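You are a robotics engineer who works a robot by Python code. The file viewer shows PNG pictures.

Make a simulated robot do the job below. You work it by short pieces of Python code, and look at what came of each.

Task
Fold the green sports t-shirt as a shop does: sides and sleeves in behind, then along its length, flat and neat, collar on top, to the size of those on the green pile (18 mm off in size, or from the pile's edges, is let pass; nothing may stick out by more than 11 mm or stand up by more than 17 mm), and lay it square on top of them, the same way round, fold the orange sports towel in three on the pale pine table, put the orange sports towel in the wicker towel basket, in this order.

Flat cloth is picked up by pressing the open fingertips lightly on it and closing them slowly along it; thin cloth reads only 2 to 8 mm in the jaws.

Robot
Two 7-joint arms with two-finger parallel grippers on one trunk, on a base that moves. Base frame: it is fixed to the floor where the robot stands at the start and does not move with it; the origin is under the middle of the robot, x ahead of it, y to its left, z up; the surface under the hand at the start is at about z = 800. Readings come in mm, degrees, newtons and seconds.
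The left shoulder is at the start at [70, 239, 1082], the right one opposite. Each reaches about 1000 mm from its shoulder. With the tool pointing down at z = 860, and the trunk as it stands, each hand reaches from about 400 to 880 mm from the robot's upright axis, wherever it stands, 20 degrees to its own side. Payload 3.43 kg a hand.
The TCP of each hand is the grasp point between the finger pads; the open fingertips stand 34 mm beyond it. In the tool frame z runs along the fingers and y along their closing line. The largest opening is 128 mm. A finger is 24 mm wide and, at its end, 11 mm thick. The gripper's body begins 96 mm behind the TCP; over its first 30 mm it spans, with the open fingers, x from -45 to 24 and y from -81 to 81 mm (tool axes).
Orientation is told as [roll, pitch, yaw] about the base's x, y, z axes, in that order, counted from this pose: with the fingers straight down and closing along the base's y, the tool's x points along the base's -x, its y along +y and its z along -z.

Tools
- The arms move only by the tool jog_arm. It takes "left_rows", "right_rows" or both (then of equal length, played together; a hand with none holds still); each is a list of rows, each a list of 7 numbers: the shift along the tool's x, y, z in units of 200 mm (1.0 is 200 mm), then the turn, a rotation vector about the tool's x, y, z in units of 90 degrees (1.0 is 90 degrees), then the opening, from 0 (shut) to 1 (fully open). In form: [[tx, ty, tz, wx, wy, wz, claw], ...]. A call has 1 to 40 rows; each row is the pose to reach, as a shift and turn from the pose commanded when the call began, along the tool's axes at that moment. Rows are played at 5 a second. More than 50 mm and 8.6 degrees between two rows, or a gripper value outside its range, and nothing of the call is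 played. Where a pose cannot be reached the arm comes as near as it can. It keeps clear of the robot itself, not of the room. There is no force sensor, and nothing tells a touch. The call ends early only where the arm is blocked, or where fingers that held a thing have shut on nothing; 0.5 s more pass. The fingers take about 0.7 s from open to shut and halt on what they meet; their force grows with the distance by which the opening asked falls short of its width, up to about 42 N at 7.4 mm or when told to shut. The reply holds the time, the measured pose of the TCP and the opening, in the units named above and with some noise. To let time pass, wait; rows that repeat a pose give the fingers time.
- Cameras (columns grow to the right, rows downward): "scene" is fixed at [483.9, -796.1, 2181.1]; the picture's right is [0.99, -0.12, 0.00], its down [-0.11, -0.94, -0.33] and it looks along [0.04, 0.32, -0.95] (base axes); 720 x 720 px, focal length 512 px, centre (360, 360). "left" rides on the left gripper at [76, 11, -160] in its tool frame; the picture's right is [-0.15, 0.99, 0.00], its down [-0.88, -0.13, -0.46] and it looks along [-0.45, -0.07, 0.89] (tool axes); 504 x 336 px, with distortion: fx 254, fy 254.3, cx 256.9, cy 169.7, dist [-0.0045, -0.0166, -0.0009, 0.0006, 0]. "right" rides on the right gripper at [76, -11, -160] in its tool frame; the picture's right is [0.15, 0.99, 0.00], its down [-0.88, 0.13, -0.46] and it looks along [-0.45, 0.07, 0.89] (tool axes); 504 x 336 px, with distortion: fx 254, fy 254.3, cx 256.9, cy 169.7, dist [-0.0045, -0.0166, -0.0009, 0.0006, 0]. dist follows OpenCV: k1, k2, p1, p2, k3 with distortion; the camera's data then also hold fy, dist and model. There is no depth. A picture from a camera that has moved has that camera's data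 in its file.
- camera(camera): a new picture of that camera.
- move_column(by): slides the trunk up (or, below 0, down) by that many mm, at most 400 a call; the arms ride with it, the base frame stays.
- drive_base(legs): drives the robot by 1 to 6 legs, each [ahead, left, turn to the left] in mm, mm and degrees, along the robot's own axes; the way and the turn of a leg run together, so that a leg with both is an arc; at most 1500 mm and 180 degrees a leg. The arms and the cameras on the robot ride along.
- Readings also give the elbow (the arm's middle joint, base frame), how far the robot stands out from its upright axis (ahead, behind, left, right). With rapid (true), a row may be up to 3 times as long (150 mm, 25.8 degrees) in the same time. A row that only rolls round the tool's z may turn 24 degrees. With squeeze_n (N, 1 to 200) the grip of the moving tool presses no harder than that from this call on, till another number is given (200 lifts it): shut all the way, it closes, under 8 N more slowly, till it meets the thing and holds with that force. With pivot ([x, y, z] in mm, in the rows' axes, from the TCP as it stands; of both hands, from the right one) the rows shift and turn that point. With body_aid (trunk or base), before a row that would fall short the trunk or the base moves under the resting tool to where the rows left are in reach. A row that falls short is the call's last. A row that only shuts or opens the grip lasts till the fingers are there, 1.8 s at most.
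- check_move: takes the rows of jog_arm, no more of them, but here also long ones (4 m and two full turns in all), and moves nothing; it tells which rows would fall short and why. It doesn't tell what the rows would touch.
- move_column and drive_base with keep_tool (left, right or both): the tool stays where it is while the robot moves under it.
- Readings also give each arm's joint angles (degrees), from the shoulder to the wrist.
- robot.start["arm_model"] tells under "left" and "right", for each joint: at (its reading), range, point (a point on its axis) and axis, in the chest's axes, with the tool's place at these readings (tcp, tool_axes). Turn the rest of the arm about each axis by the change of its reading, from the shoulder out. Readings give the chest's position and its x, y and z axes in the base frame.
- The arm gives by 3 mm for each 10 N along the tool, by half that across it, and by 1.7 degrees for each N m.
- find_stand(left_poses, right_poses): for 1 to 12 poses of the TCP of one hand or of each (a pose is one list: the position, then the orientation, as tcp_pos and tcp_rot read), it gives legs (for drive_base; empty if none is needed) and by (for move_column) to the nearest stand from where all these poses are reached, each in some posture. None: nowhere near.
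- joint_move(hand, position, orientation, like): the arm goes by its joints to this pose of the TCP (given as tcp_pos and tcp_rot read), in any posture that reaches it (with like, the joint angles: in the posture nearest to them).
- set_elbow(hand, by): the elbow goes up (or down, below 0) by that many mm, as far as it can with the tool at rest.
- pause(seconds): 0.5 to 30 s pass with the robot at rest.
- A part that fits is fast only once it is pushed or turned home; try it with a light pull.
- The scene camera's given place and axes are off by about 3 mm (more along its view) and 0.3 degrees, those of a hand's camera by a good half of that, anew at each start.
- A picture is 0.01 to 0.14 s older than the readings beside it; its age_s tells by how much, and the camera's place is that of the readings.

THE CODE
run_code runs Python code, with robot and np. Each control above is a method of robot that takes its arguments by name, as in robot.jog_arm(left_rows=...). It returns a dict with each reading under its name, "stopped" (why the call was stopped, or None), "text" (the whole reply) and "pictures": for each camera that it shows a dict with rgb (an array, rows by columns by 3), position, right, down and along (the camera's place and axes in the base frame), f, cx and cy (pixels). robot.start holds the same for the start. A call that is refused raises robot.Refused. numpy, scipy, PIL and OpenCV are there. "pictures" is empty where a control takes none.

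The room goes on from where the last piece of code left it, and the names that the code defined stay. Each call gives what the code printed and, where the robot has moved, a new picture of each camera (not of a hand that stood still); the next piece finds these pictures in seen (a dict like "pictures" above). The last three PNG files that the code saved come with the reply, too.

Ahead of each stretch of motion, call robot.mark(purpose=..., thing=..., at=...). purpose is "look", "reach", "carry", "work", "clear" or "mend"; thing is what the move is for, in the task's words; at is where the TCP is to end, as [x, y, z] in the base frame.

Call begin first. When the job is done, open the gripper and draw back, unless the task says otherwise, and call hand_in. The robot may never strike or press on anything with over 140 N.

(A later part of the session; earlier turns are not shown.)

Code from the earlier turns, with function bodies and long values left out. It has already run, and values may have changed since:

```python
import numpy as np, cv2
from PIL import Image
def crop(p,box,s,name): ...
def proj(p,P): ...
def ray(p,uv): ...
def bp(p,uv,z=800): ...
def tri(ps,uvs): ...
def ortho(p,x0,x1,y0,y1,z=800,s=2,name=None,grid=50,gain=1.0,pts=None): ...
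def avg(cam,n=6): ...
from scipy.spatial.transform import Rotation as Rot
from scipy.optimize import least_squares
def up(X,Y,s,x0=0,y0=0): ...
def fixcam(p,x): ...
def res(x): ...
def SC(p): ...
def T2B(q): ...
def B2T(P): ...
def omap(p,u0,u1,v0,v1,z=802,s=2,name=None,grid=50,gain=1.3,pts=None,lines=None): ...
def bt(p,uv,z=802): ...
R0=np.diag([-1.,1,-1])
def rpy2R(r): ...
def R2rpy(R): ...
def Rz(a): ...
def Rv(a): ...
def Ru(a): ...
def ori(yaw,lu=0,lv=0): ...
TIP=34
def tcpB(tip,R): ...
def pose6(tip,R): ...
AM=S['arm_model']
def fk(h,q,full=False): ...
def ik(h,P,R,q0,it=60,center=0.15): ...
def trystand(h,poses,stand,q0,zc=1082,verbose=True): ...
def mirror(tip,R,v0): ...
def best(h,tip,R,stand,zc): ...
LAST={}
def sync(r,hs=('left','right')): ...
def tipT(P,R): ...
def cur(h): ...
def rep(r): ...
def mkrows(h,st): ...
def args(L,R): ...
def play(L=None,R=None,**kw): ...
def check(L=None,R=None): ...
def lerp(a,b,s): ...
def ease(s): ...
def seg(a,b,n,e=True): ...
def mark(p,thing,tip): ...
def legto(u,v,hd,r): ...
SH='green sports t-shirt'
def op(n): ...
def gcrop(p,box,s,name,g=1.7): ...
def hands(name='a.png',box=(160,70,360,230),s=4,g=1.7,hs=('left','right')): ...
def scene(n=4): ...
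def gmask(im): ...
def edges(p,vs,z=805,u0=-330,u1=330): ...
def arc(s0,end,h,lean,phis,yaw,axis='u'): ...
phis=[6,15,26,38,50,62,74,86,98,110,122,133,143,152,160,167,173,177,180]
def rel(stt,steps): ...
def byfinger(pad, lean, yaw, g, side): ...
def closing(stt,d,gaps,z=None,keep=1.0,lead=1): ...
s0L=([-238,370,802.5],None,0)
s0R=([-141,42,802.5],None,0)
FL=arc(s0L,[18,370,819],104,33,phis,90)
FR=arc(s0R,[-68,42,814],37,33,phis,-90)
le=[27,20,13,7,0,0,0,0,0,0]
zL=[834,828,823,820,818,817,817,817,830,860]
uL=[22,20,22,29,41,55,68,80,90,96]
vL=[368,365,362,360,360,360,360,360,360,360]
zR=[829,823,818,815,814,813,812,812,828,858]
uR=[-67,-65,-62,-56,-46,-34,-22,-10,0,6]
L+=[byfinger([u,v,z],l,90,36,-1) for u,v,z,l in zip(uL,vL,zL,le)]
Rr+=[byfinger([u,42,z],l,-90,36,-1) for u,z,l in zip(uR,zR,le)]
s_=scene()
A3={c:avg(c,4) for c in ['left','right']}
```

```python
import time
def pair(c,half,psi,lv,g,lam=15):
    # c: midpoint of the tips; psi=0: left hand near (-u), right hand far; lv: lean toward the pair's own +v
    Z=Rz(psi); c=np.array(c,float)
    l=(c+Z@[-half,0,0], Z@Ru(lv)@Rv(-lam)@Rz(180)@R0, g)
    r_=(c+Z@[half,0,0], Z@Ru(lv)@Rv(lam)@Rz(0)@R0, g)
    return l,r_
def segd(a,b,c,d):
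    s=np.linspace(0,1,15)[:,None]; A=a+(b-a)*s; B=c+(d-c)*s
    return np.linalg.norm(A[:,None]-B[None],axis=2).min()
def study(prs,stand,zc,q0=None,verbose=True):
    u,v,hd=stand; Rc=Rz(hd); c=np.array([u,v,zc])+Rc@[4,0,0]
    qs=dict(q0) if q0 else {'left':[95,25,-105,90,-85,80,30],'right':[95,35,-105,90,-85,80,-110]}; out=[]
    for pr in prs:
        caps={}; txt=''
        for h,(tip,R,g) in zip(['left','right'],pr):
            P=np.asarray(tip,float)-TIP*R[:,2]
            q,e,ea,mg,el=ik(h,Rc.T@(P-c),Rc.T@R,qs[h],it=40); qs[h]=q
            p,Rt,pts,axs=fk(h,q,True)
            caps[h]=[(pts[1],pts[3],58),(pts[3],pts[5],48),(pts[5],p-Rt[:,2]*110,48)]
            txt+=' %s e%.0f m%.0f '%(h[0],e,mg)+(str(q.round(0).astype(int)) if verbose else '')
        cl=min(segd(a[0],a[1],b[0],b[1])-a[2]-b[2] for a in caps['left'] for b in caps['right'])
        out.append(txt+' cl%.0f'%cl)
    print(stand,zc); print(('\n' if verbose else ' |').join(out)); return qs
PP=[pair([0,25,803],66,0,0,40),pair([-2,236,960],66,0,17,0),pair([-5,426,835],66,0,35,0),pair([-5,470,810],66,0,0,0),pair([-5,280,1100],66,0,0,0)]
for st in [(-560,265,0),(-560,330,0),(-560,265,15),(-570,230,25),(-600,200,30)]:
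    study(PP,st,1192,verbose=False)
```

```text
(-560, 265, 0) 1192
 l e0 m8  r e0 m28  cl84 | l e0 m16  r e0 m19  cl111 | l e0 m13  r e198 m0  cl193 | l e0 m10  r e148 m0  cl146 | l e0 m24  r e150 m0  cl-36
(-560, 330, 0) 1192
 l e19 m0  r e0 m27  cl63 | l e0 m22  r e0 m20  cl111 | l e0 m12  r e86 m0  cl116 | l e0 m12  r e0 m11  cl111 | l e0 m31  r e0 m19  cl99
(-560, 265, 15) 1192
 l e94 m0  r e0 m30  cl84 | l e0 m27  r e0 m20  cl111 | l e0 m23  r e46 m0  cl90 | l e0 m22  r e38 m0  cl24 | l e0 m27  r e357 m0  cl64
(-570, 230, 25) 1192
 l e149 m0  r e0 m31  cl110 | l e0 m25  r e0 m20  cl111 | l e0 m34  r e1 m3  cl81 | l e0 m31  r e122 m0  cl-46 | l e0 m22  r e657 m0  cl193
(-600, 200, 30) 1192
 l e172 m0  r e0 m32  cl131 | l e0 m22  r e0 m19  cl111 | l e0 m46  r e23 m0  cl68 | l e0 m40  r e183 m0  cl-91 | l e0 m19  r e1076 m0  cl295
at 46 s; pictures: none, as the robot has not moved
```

```python
def rodr(a,t):
    K=np.array([[0,-a[2],a[1]],[a[2],0,-a[0]],[-a[1],a[0],0]]); return np.eye(3)+np.sin(t)*K+(1-np.cos(t))*K@K
AX={h:[np.array(a)/np.linalg.norm(a) for a in AM[h]['axis']] for h in AM}; PT={h:np.array(AM[h]['point']) for h in AM}
def fk(h,q,full=False):
    m=AM[h]; R=np.eye(3); t=np.zeros(3); pts=[]; axs=[]
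    for i in range(7):
        a=AX[h][i]; p=PT[h][i]; pts.append(R@p+t); axs.append(R@a)
        Ri=rodr(a,np.radians(q[i]-m['at'][i])); t=R@(p-Ri@p)+t; R=R@Ri
    P=R@np.array(m['tcp'])+t; Rt=R@np.array(m['tool_axes']).T
    return (P,Rt,np.array(pts),np.array(axs)) if full else (P,Rt)
def ik(h,P,R,q0,it=None,center=None):
    rg=np.array(AM[h]['range']); mid=rg.mean(1); half=(rg[:,1]-rg[:,0])/2
    def f(q):
        p,Rt=fk(h,q); return np.r_[(p-P),Rot.from_matrix(R@Rt.T).as_rotvec()*300,0.8*((q-mid)/half)**4,0.01*(q[2]+105)]
    bestq=None
    for sd in [np.array(q0,float)]+[np.array([95,25,-105,90,-85,80,j]) for j in (-110,0,110)]:
        sd=np.clip(sd,rg[:,0]+1,rg[:,1]-1); sd[3]=max(sd[3],30)
        o=least_squares(f,sd,bounds=(rg[:,0],rg[:,1]),max_nfev=30,xtol=1e-4,ftol=1e-4)
        if bestq is None or o.cost<bestq.cost: bestq=o
        if np.linalg.norm(o.fun[:6])<1: break
    q=bestq.x; p,Rt,pts,axs=fk(h,q,True)
    return q,np.linalg.norm(P-p),np.linalg.norm(bestq.fun[3:6])/5.2,np.minimum(q-rg[:,0],rg[:,1]-q).min(),pts[3]
t0=time.time()
study([pair([0,25,803],66,0,0,40),pair([0,150,960],66,0,12,0)],(-611,265,0),1192)
study([pair([0,25,803],66,0,0,40),pair([0,150,960],66,0,12,0)],(-580,230,0),1192)
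PE=[pair([-3,330,960],66,0,17,0),pair([-5,426,835],66,0,35,0),pair([-5,470,810],66,0,0,0),pair([-5,330,1100],66,0,0,0)]
study(PE,(-611,450,0),1192); study(PE,(-580,410,0),1192)
print(time.time()-t0)
```

```text
(-611, 265, 0) 1192
 l e0 m7 [  80  -16 -100   77 -112   82   96] r e0 m26 [  85   27 -103   63  -78   87 -146] cl54
 l e0 m32 [  96    9  -93  109 -102   77  103] r e0 m17 [ 101    9 -112   59  -67   98 -133] cl80
(-580, 230, 0) 1192
 l e0 m12 [  82  -11 -102   89 -112   83  104] r e0 m30 [  85   28 -103   72  -79   85 -137] cl84
 l e0 m27 [  99   13  -96  117 -102   75  109] r e0 m15 [ 100    9 -106   66  -70  100 -125] cl103
(-611, 450, 0) 1192
 l e0 m33 [ 104   10 -104  111 -100   62  108] r e0 m14 [ 101    7 -113   58  -69  101 -131] cl82
 l e0 m23 [  77   34  -99  121 -127   48  102] r e6 m0 [  78  -23  -92   11 -114  112 -143] cl36
 l e0 m29 [  86   19 -105  115 -116   79  101] r e0 m22 [  80    0  -91   46  -86   93 -133] cl87
 l e0 m24 [115   1 -93  96 -80  86  94] r e0 m12 [ 111   15 -108   58  -56  103 -138] cl57
(-580, 410, 0) 1192
 l e0 m24 [ 103   15 -102  120 -103   65  112] r e0 m11 [  98    7 -104   64  -73  104 -122] cl104
 l e0 m16 [  73   41  -95  128 -128   51  100] r e4 m0 [  77  -23  -91   20 -112  115 -134] cl61
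 l e0 m21 [  85   24 -106  123 -119   81  104] r e0 m21 [  79   -2  -90   52  -86   92 -126] cl109
 l e0 m29 [119   6 -95 106 -77  83  98] r e0 m13 [ 110   15 -102   65  -58  102 -129] cl87
0.9535725116729736
at 46 s; pictures: none, as the robot has not moved
```

```python
def bez(a,b,ctrl,n,rot_s=None):
    out=[]
    for i in range(n):
        s=ease((i+1)/n); st_=lerp(a,b,s if rot_s is None else rot_s(s))
        p=(1-s)**2*np.asarray(a[0],float)+2*s*(1-s)*np.asarray(ctrl,float)+s*s*np.asarray(b[0],float)
        out.append((p,st_[1],st_[2]))
    return out
def clear_tools(L,Rr):
    # rough spheres: camera, body ends, wrist
    loc=lambda s:np.array([[76,s*11,-160,24],[45,s*8,-185,16],[-10,55,-125,42],[-10,-55,-125,42],[-10,0,-125,42],[0,0,-190,45],[0,0,-240,52]],float)
    m=[]
    for l,r_ in zip(L,Rr):
        A=loc(1); B=loc(-1)
        pa=(np.asarray(l[0])-TIP*l[1][:,2])+A[:,:3]@l[1].T; pb=(np.asarray(r_[0])-TIP*r_[1][:,2])+B[:,:3]@r_[1].T
        m.append((np.linalg.norm(pa[:,None]-pb[None],axis=2)-A[:,3:]-B[:,3]).min())
    return np.round(m)
l,r_=pair([0,25,842],66,0,0,42)
L=bez(cur('left'),l,[-150,260,930],16); Rr=seg(cur('right'),r_,12); Rr+=[Rr[-1]]*4
print(clear_tools(L,Rr)); check(L,Rr)
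```

```text
[132. 123. 115. 109. 105. 103. 102. 101.  99.  96.  90.  81.  66.  54.  44.  38.]
every row is in reach
at 46 s; pictures: scene
```

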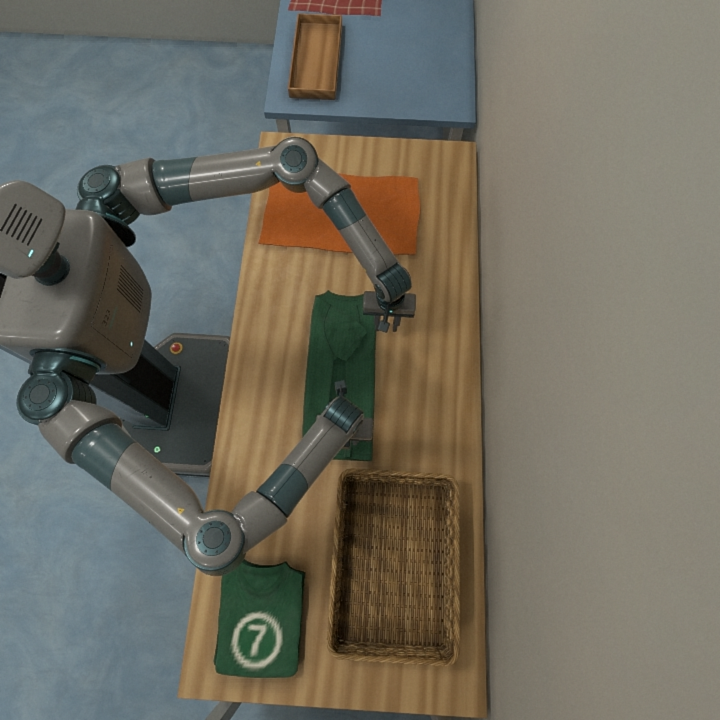

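```python
mark('reach',SH,[-66,25,842]); r=play(L,Rr)
A4={c:avg(c,3) for c in ['left','right']}
omap(A4['left'],-130,70,-50,150,z=812,s=3.5,name='l.png',grid=20,gain=2); omap(A4['right'],-70,130,-50,150,z=812,s=3.5,name='r.png',grid=20,gain=2)
Image.fromarray(np.hstack([op('l.png'),op('r.png')])).save('a.png')
import os
def rm(*a):
    for n in a:
        if os.path.exists(n): os.remove(n)
rm('l.png','r.png')
```

```text
Traceback (most recent call last):
  File "code31", line 2, in <module>
    mark('reach',SH,[-66,25,842]); r=play(L,Rr)
                                     ~~~~^^^^^^
  File "code12", line 27, in play
    r=robot.jog_arm(**args(L,R),**kw)
Refused: row 5 steps farther than a row can; nothing moved
at 46 s; pictures: scene
```

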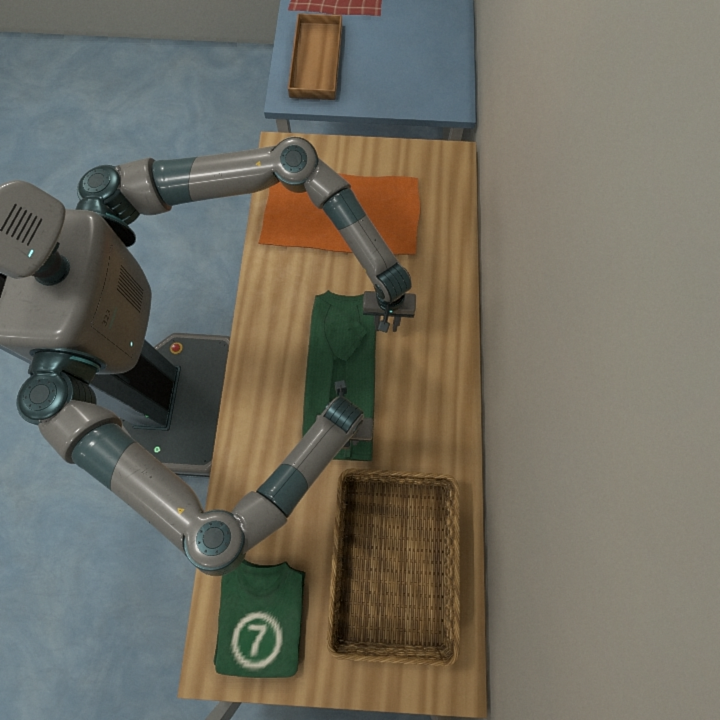

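```python
import os
def rm(*a):
    for n in a:
        if os.path.exists(n): os.remove(n)
L=bez(cur('left'),l,[-150,260,930],16); Rr=seg(cur('right'),r_,14); Rr+=[Rr[-1]]*2
print(clear_tools(L,Rr))
mark('reach',SH,[-66,25,842]); r=play(L,Rr)
def both(box_l,box_r,z,name='a.png',s=3.5,g=2):
    A={c:avg(c,3) for c in ['left','right']}
    omap(A['left'],*box_l,z=z,s=s,name='l.png',grid=20,gain=g); omap(A['right'],*box_r,z=z,s=s,name='r.png',grid=20,gain=g)
    im=np.hstack([op('l.png'),op('r.png')]); rm('l.png','r.png'); Image.fromarray(im).save(name); return A
A4=both((-130,70,-50,150),(-70,130,-50,150),812)
```

```text
[131. 121. 112. 104.  97.  93.  90.  87.  84.  80.  74.  68.  61.  54.  44.  38.]
t 49.5 base [-611.3  264.7] -0.3 chest z 1193.8
  left tip [-67.2  24.5 843.1] cmd [-66.  25. 842.] rpy [  0.   14.9 179.9] gap 42.2 q [  98.  -19. -114.   80.  -93.   68.  101.]
  right tip [ 65.7  24.9 842.3] cmd [ 66.  25. 842.] rpy [ 0.  14.9 -0.1] gap 41.5 q [  87.   28. -100.   66.  -79.   91. -143.]
at 50 s; pictures: scene, right, left, a.png
```

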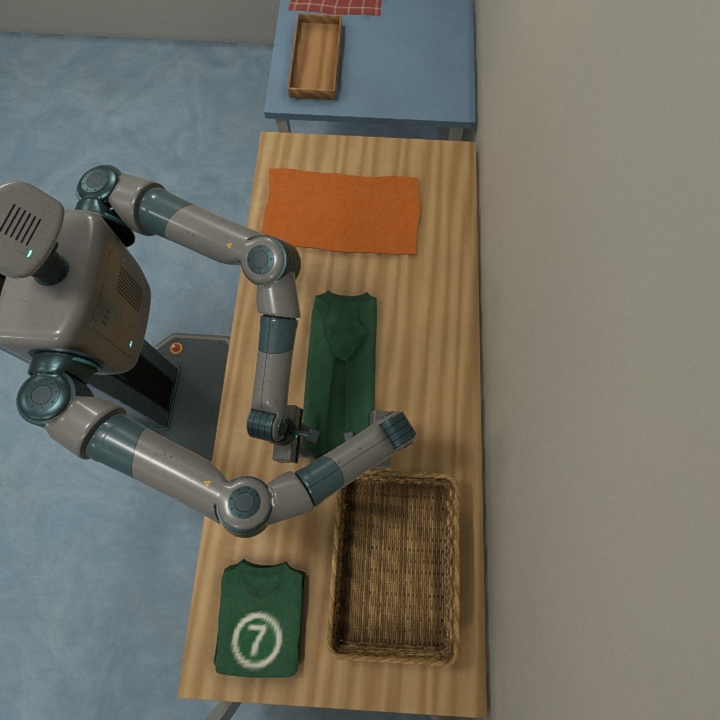

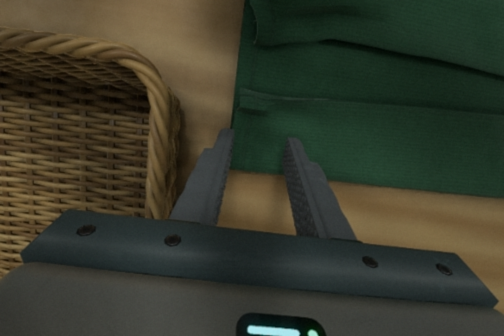

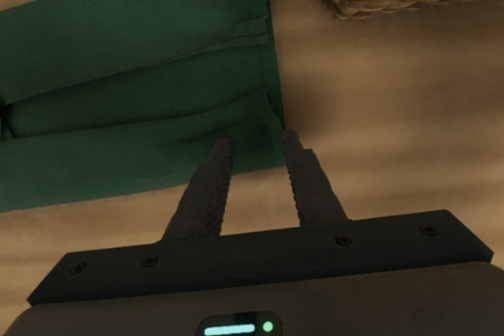

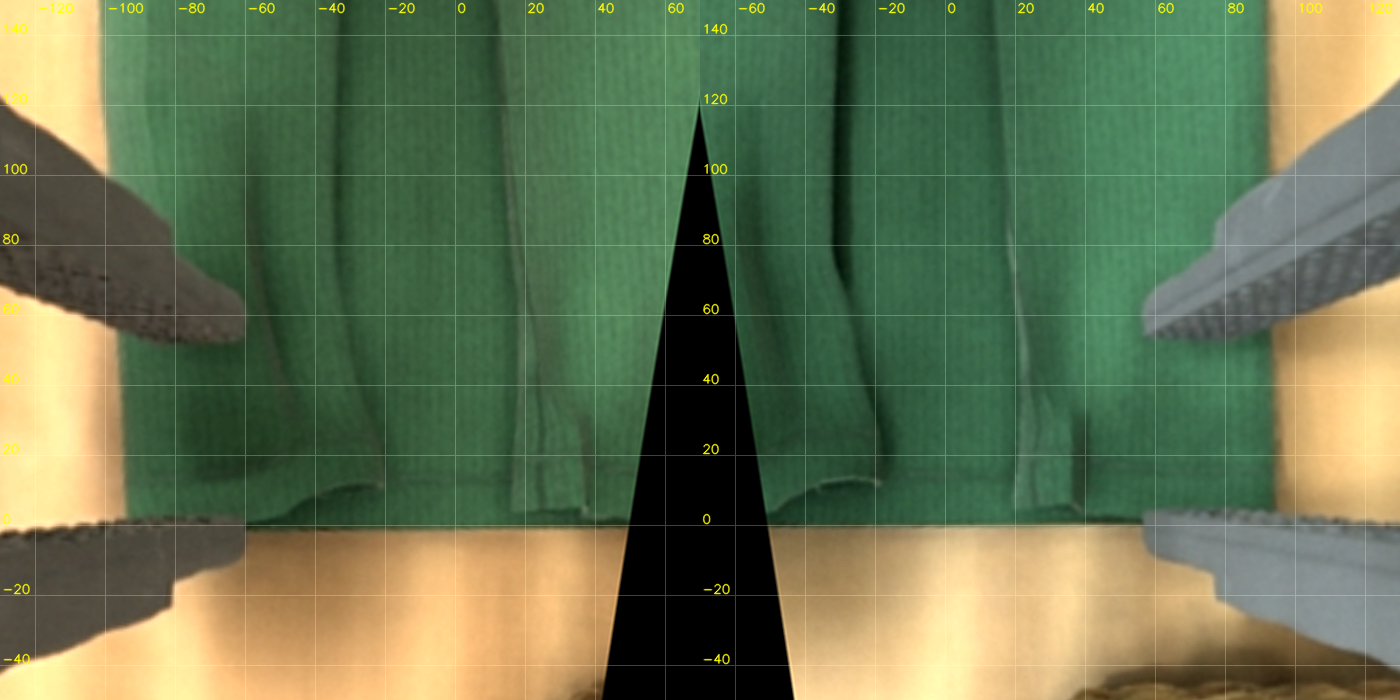

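```python
l,r_=pair([0,26,804],66,0,0,42)
L=seg(cur('left'),l,5); Rr=seg(cur('right'),r_,5)
r=play(L,Rr); hands(box=(160,60,360,220),g=2.2)
```

```text
t 51.0 base [-611.3  264.7] -0.3 chest z 1193.6
  left tip [-67.2  25.9 806.7] cmd [-66.  26. 804.] rpy [ -0.1  15.1 179.8] gap 42.2 q [  93.  -18. -114.   79.  -98.   69.  101.]
  right tip [ 65.9  25.6 807.7] cmd [ 66.  26. 804.] rpy [ 0.1 14.8 -0.1] gap 41.5 q [  85.   27. -101.   64.  -80.   88. -144.]
at 51 s; pictures: scene, right, left, a.png
```

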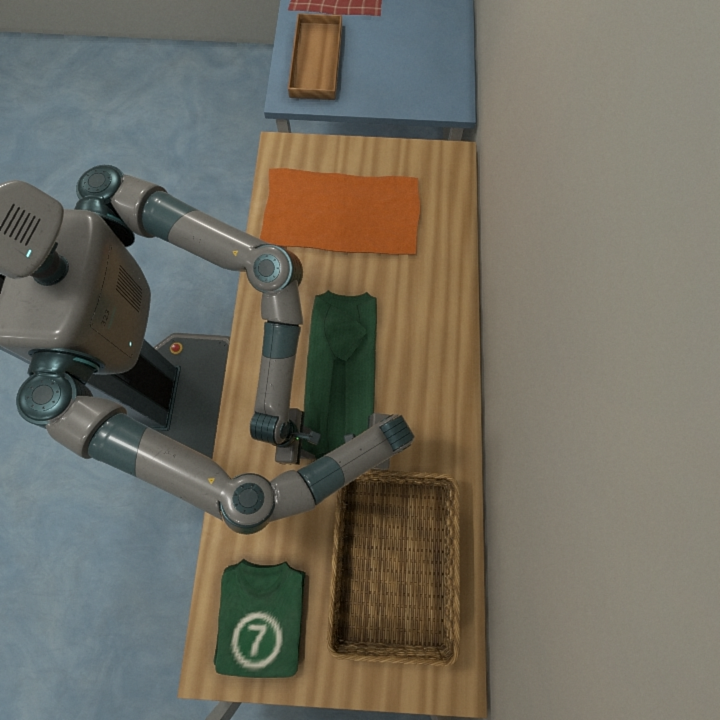

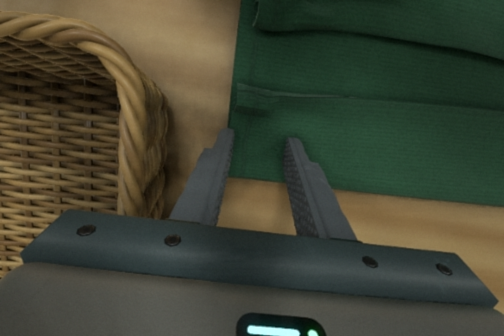

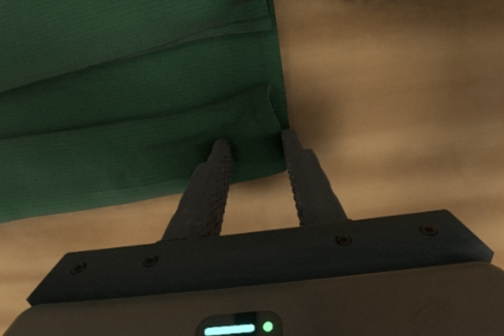

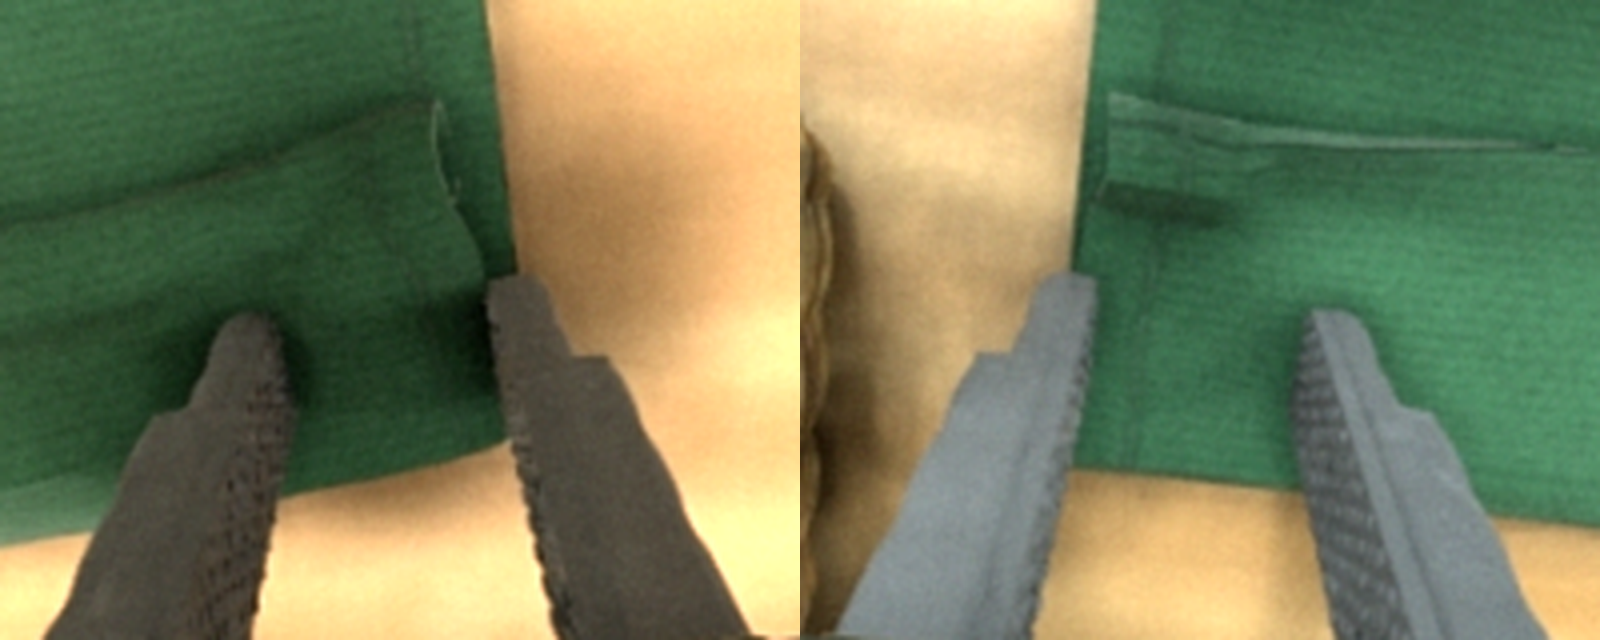

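```python
gaps=[37,32,27,22,17,12,0,0]
L=closing(cur('left'),[0,1,0],gaps,804.2); Rr=closing(cur('right'),[0,1,0],gaps,805)
mark('work',SH,L[-1][0]); r=play(L,Rr); hands(box=(160,60,360,220),g=2.2)
```

```text
t 58.2 base [-611.3  264.7] -0.3 chest z 1193.4
  left tip [-66.9  44.2 806.7] cmd [-66.   44.5 804.2] rpy [  0.1  15.3 179.9] gap 3.5 q [  93.  -16. -114.   82. -100.   68.  103.]
  right tip [ 66.   44.2 807.7] cmd [ 66.   44.5 805. ] rpy [ 0.  14.6 -0.1] gap 4.2 q [  85.   26. -101.   64.  -80.   88. -143.]
at 58 s; pictures: scene, right, left, a.png
```

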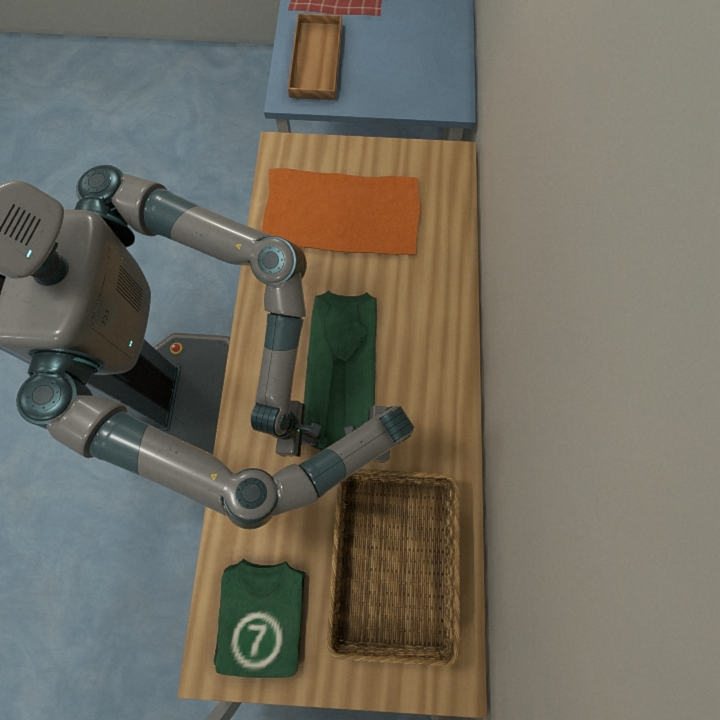

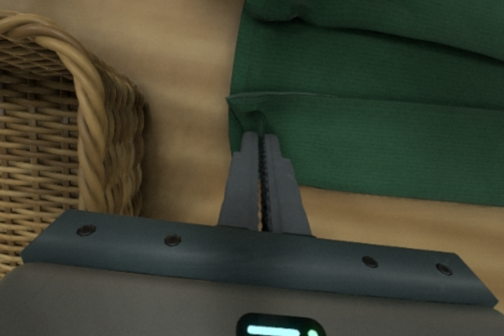

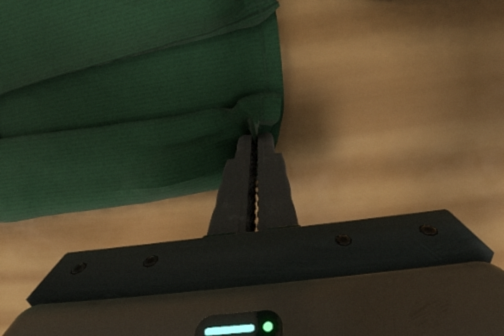

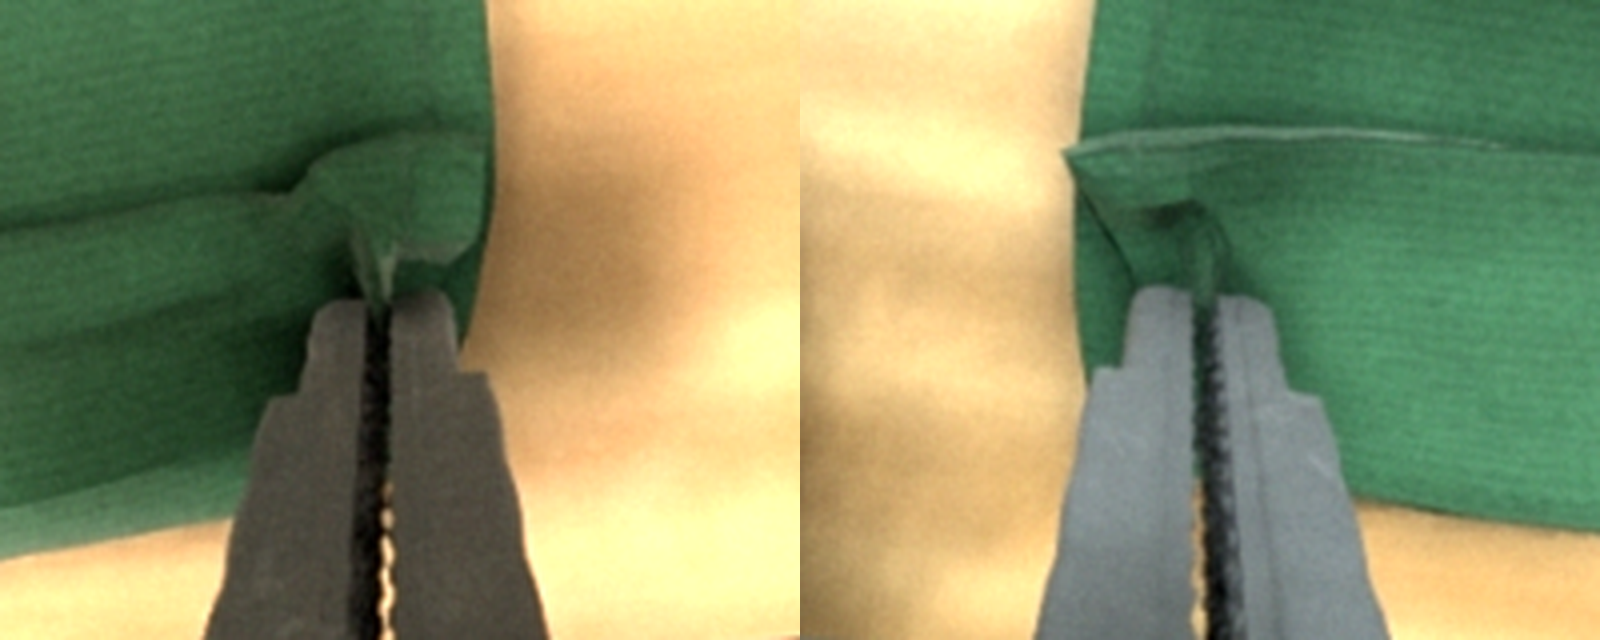

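```python
def pairs(lst):
    ps=[pair(*a) for a in lst]; return [p[0] for p in ps],[p[1] for p in ps]
path=[(45,812,0),(47,823,1),(51,838,2),(57,855,3),(65,872,5)]
L,Rr=pairs([([0,v,z],66,0,lv,0) for v,z,lv in path])
mark('work',SH,[-66,426,835]); r=play(L,Rr); hands(box=(110,0,410,230),s=2.7,g=2.2)
s_=scene(); omap(s_,-220,200,-40,540,z=808,s=2,name='b.png',grid=20,gain=1.5);
```

```text
t 60.5 base [-611.3  264.7] -0.3 chest z 1193.3
  left tip [-67.   65.1 873. ] cmd [-66.  65. 872.] rpy [   4.9   15.1 -178.9] gap 3.4 q [  99.   -9. -109.   92.  -99.   68.  105.]
  right tip [ 64.8  64.9 872.5] cmd [ 66.  65. 872.] rpy [-5.2 14.9 -1.4] gap 4.0 q [  90.   23. -101.   66.  -79.   95. -137.]
at 60 s; pictures: scene, right, left, a.png, b.png
```

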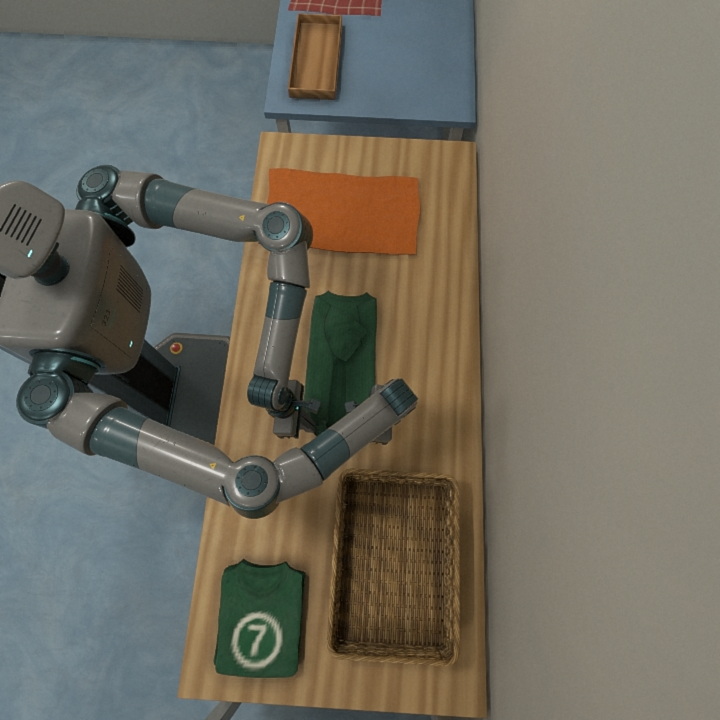

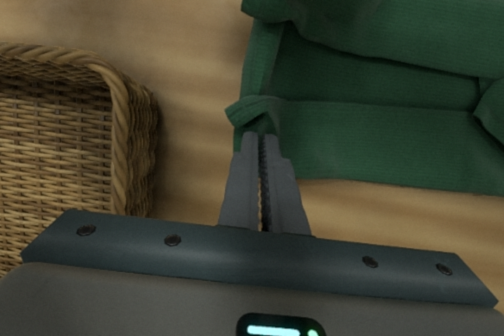

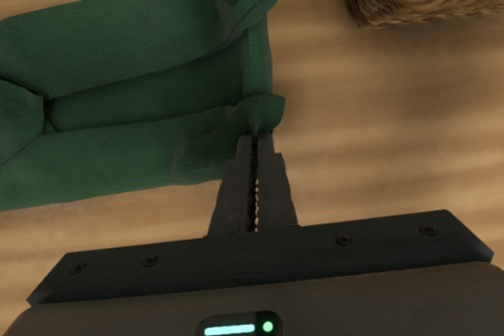

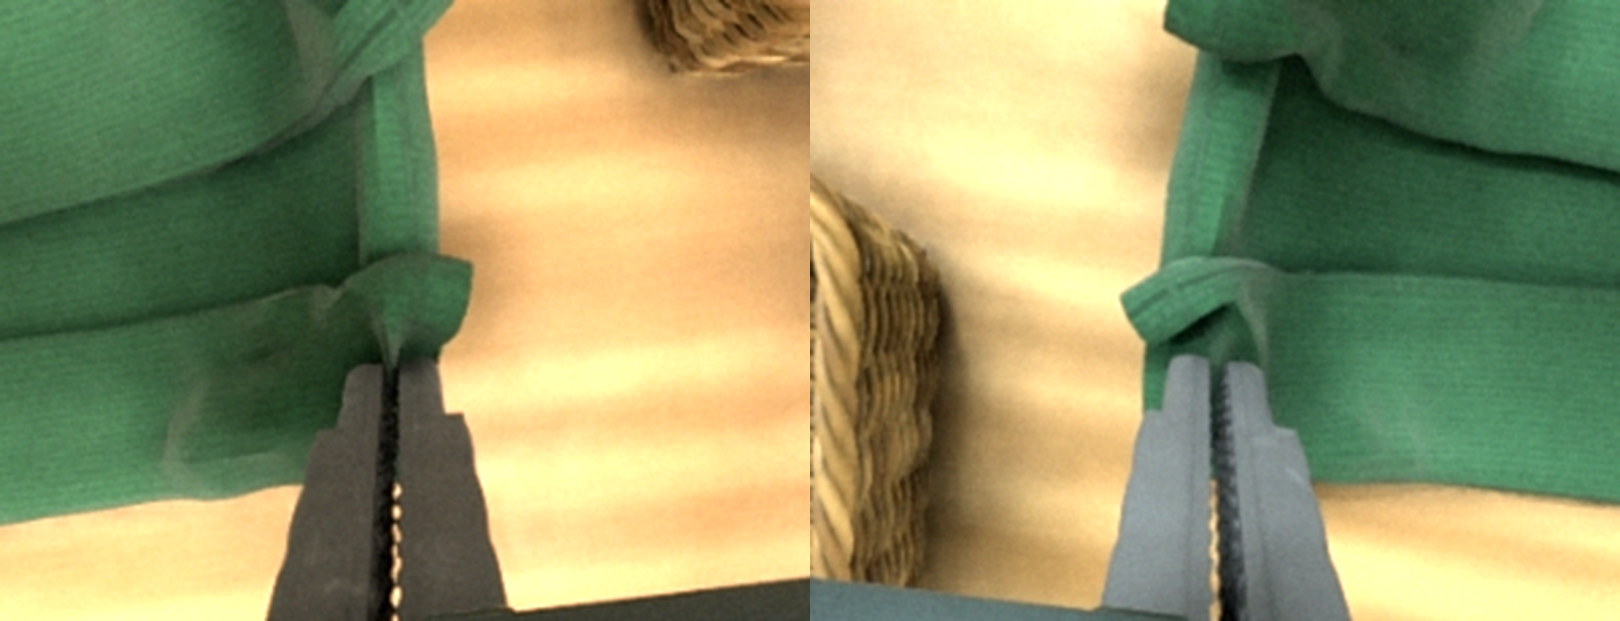

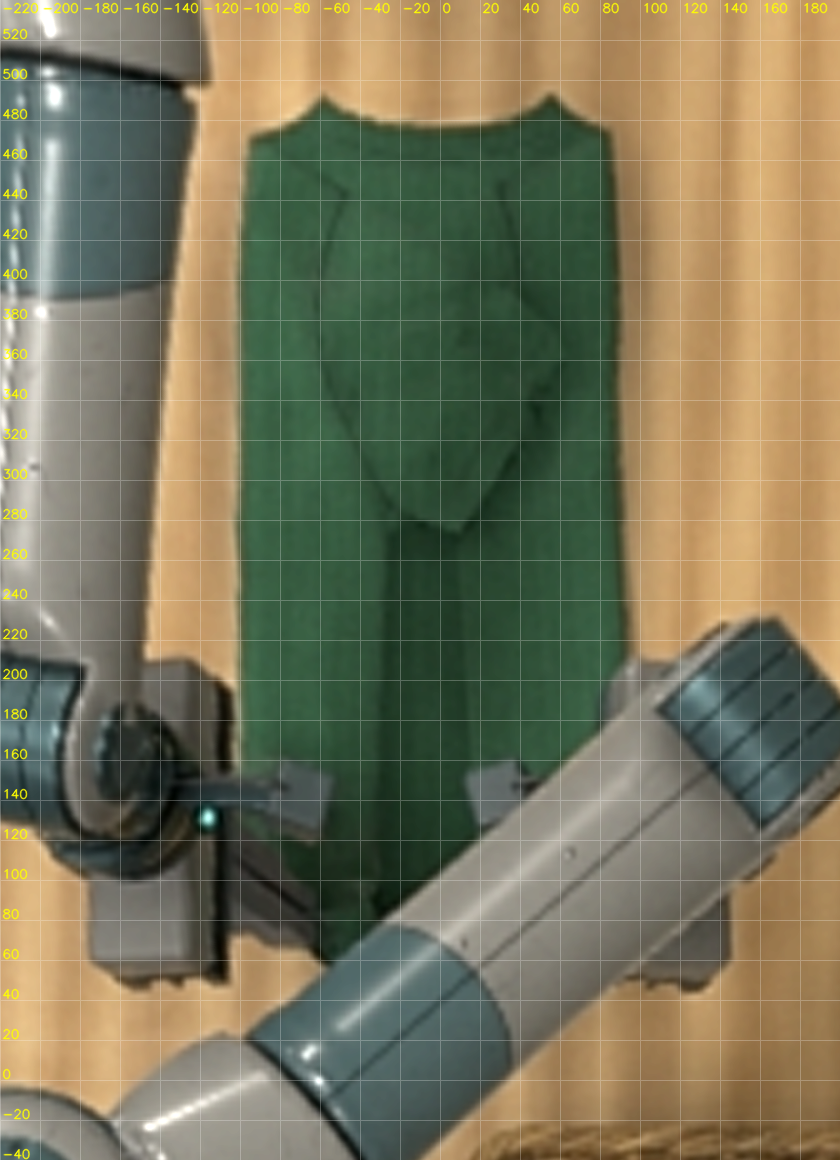

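```python
path=[(75,889,7),(88,905,9),(102,920,11),(117,932,13),(130,939,14),(136,941,15)]
L,Rr=pairs([([-1,v,z],66,0,lv,0) for v,z,lv in path])
r=play(L,Rr); hands(box=(110,0,410,230),s=2.7,g=2.2)
s_=scene(); omap(s_,-220,200,-40,540,z=808,s=2,name='b.png',grid=20,gain=1.5);
```

```text
t 62.9 base [-611.3  264.7] -0.3 chest z 1193.8
  left tip [-67.6 136.6 941.3] cmd [-67. 136. 941.] rpy [  15.5   14.4 -176.1] gap 3.4 q [ 103.    8. -105.  110. -101.   63.  109.]
  right tip [ 63.9 136.8 941.7] cmd [ 65. 136. 941.] rpy [-15.4  14.5  -4. ] gap 3.9 q [  96.   11. -102.   61.  -78.  104. -129.]
at 63 s; pictures: scene, right, left, a.png, b.png
```

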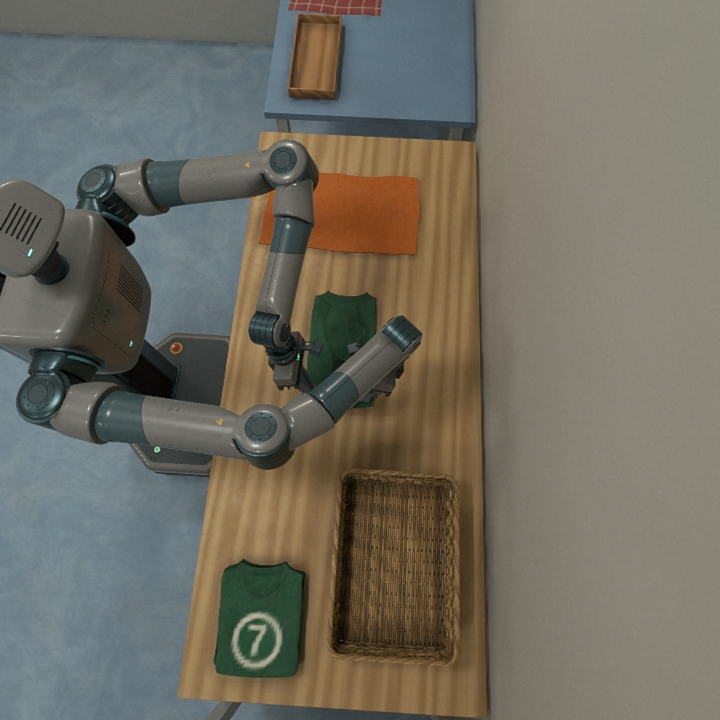

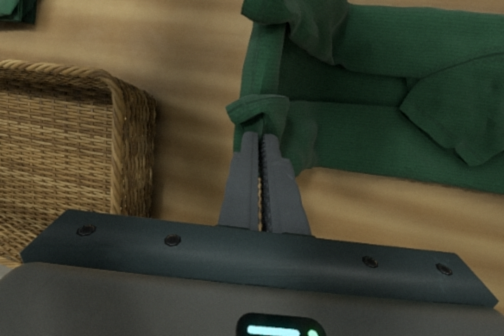

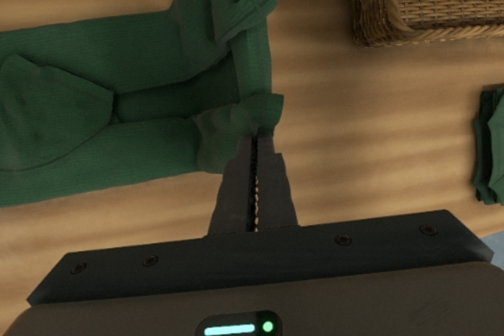

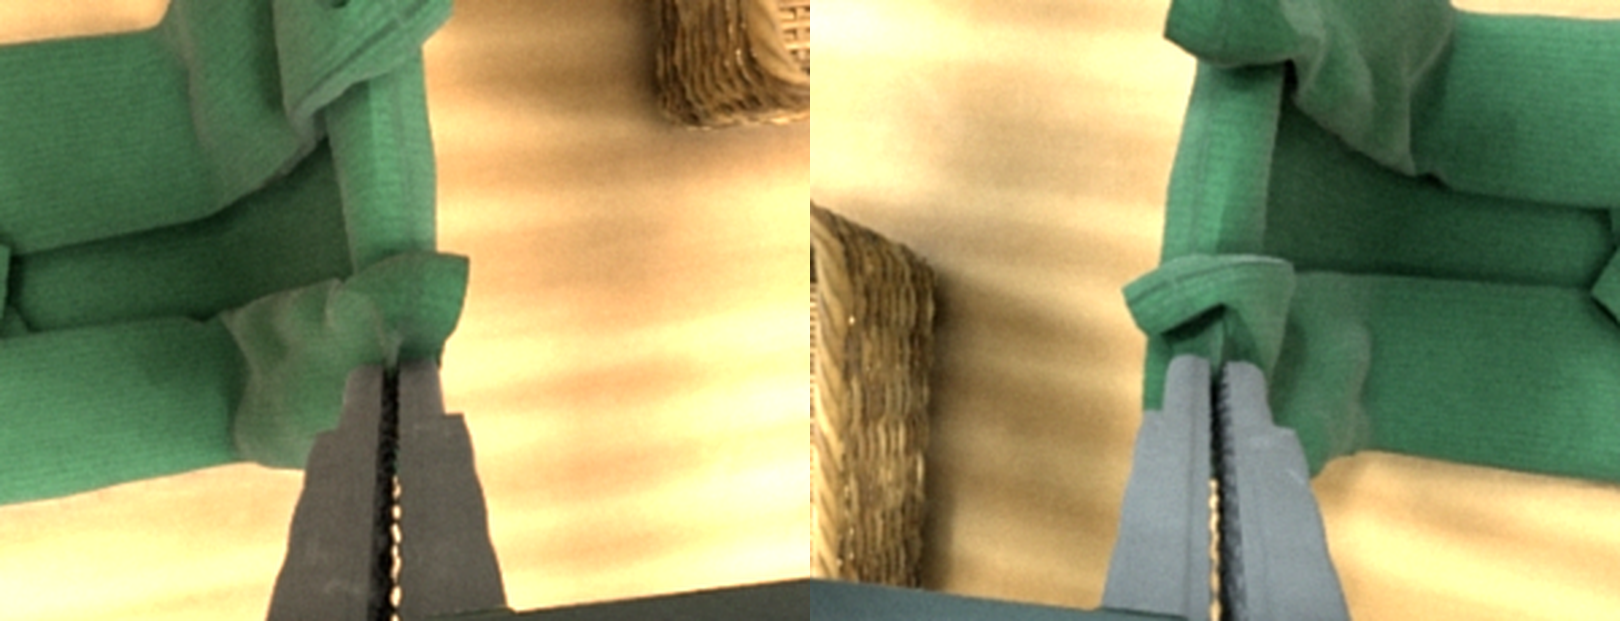

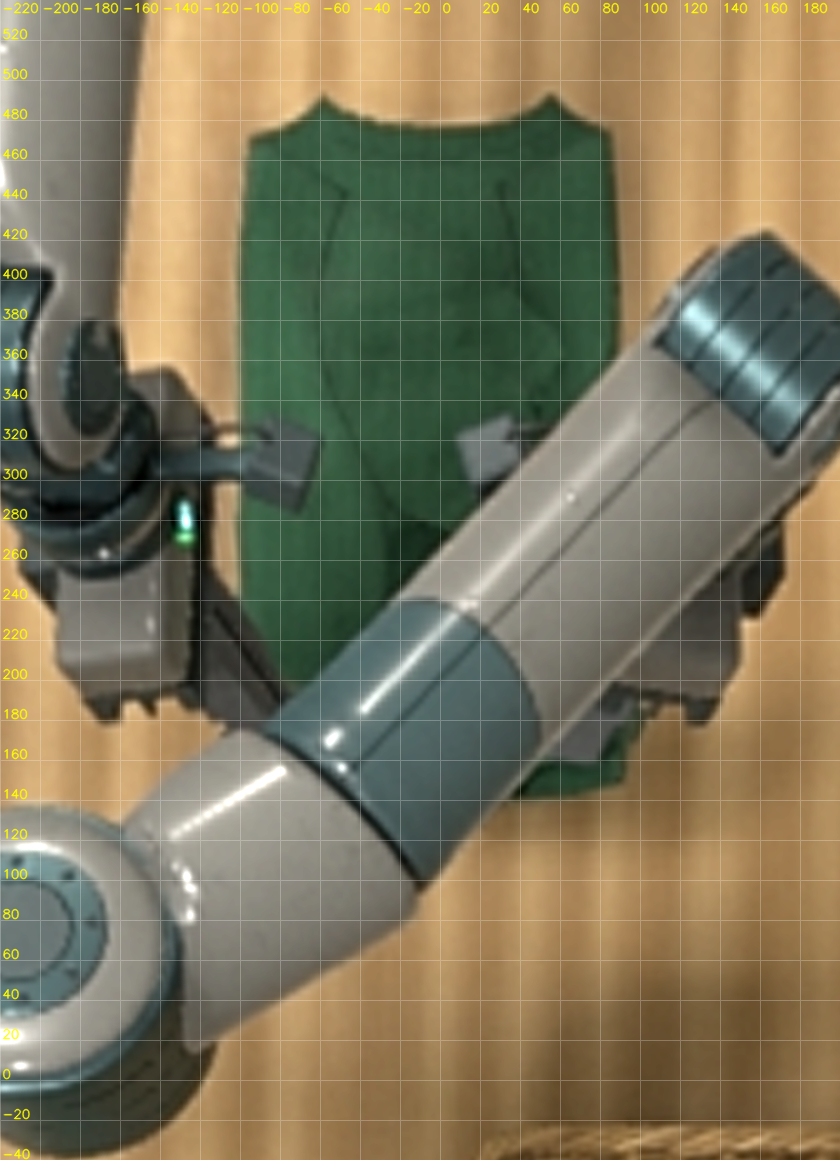

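```python
r=robot.drive_base(legs=[legto(-612,465,-0.3,LAST)]); sync(r); rep(r)
hands(box=(60,0,460,230),s=2,g=2.2)
s_=scene(); omap(s_,-220,200,100,540,z=808,s=2.4,name='b.png',grid=20,gain=1.5);
```

```text
t 65.2 base [-618.5  462.6] -0.5 chest z 1193.8
  left tip [-68.1 336.3 941.2] cmd [-68.1 336.3 941.2] rpy [  15.5   14.4 -176. ] gap 3.4 q [ 103.    8. -105.  110. -101.   63.  109.]
  right tip [ 63.8 336.3 941.5] cmd [ 63.8 336.3 941.5] rpy [-15.4  14.5  -4. ] gap 3.9 q [  96.   11. -102.   61.  -78.  104. -130.]
at 65 s; pictures: scene, right, left, a.png, b.png
```

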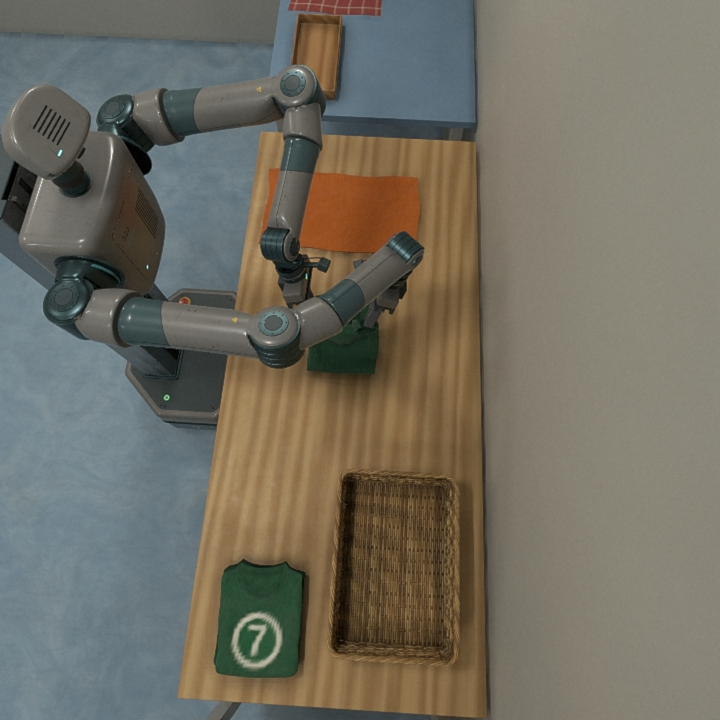

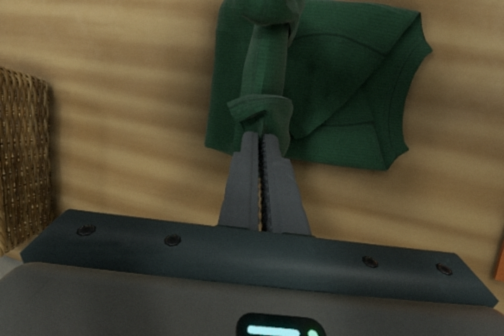

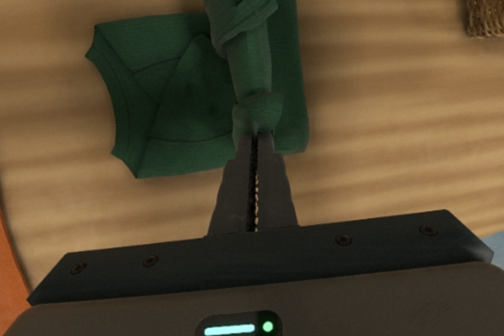

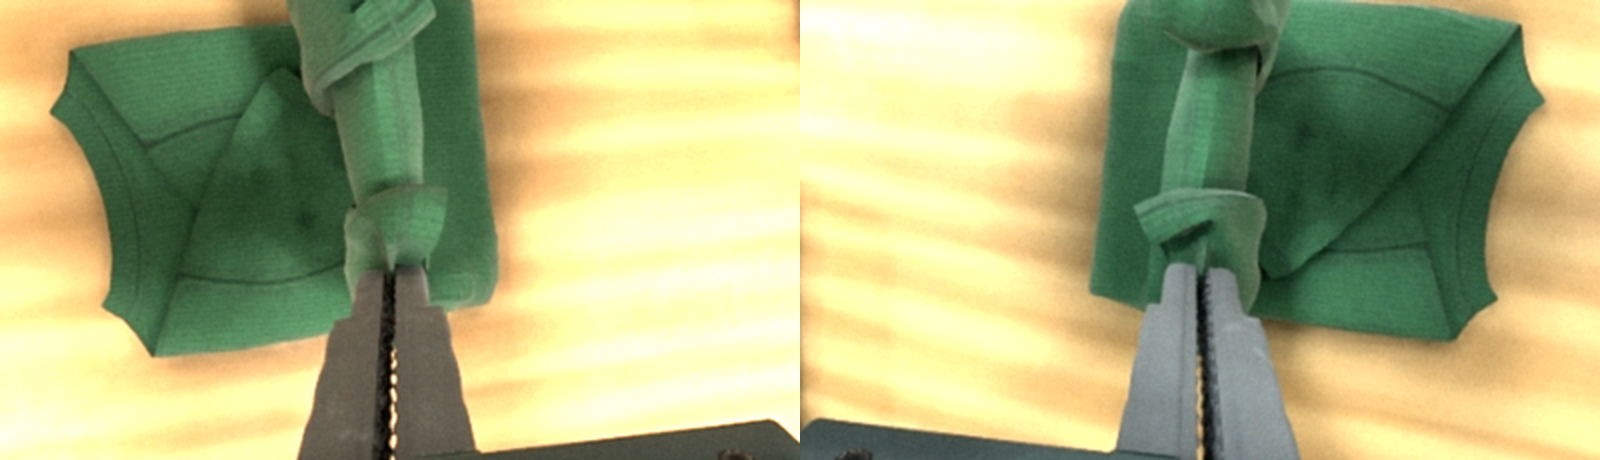

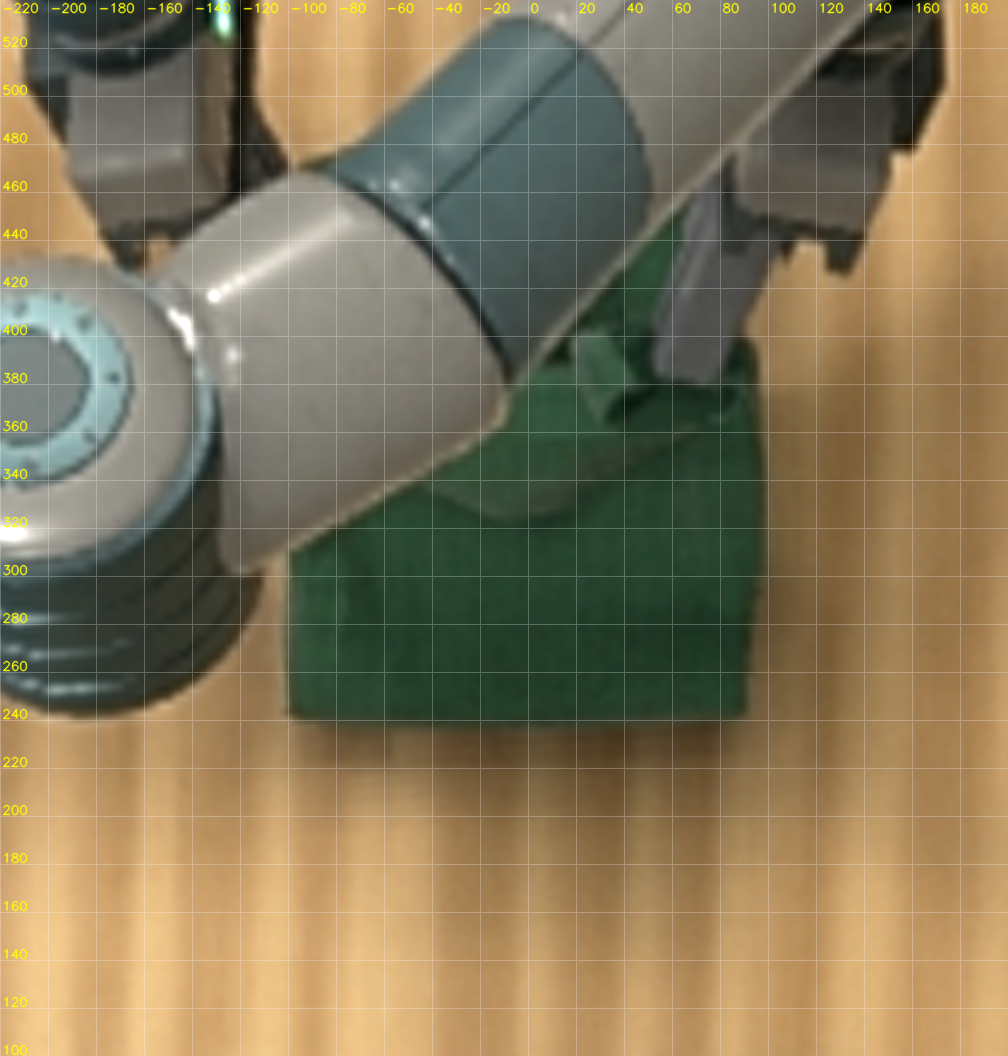

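```python
A5=both((-130,130,210,520),(-130,130,210,520),808,s=2.8)
path=[(345,934,17),(358,921,19),(372,905,21),(386,888,23),(399,871,25),(410,856,27),(418,844,28),(423,835,29),(425,830,30)]
L,Rr=pairs([([-3.5,v,z],66,0,lv,0) for v,z,lv in path]); check(L,Rr)
```

```text
every row is in reach
at 65 s; pictures: scene, a.png
```

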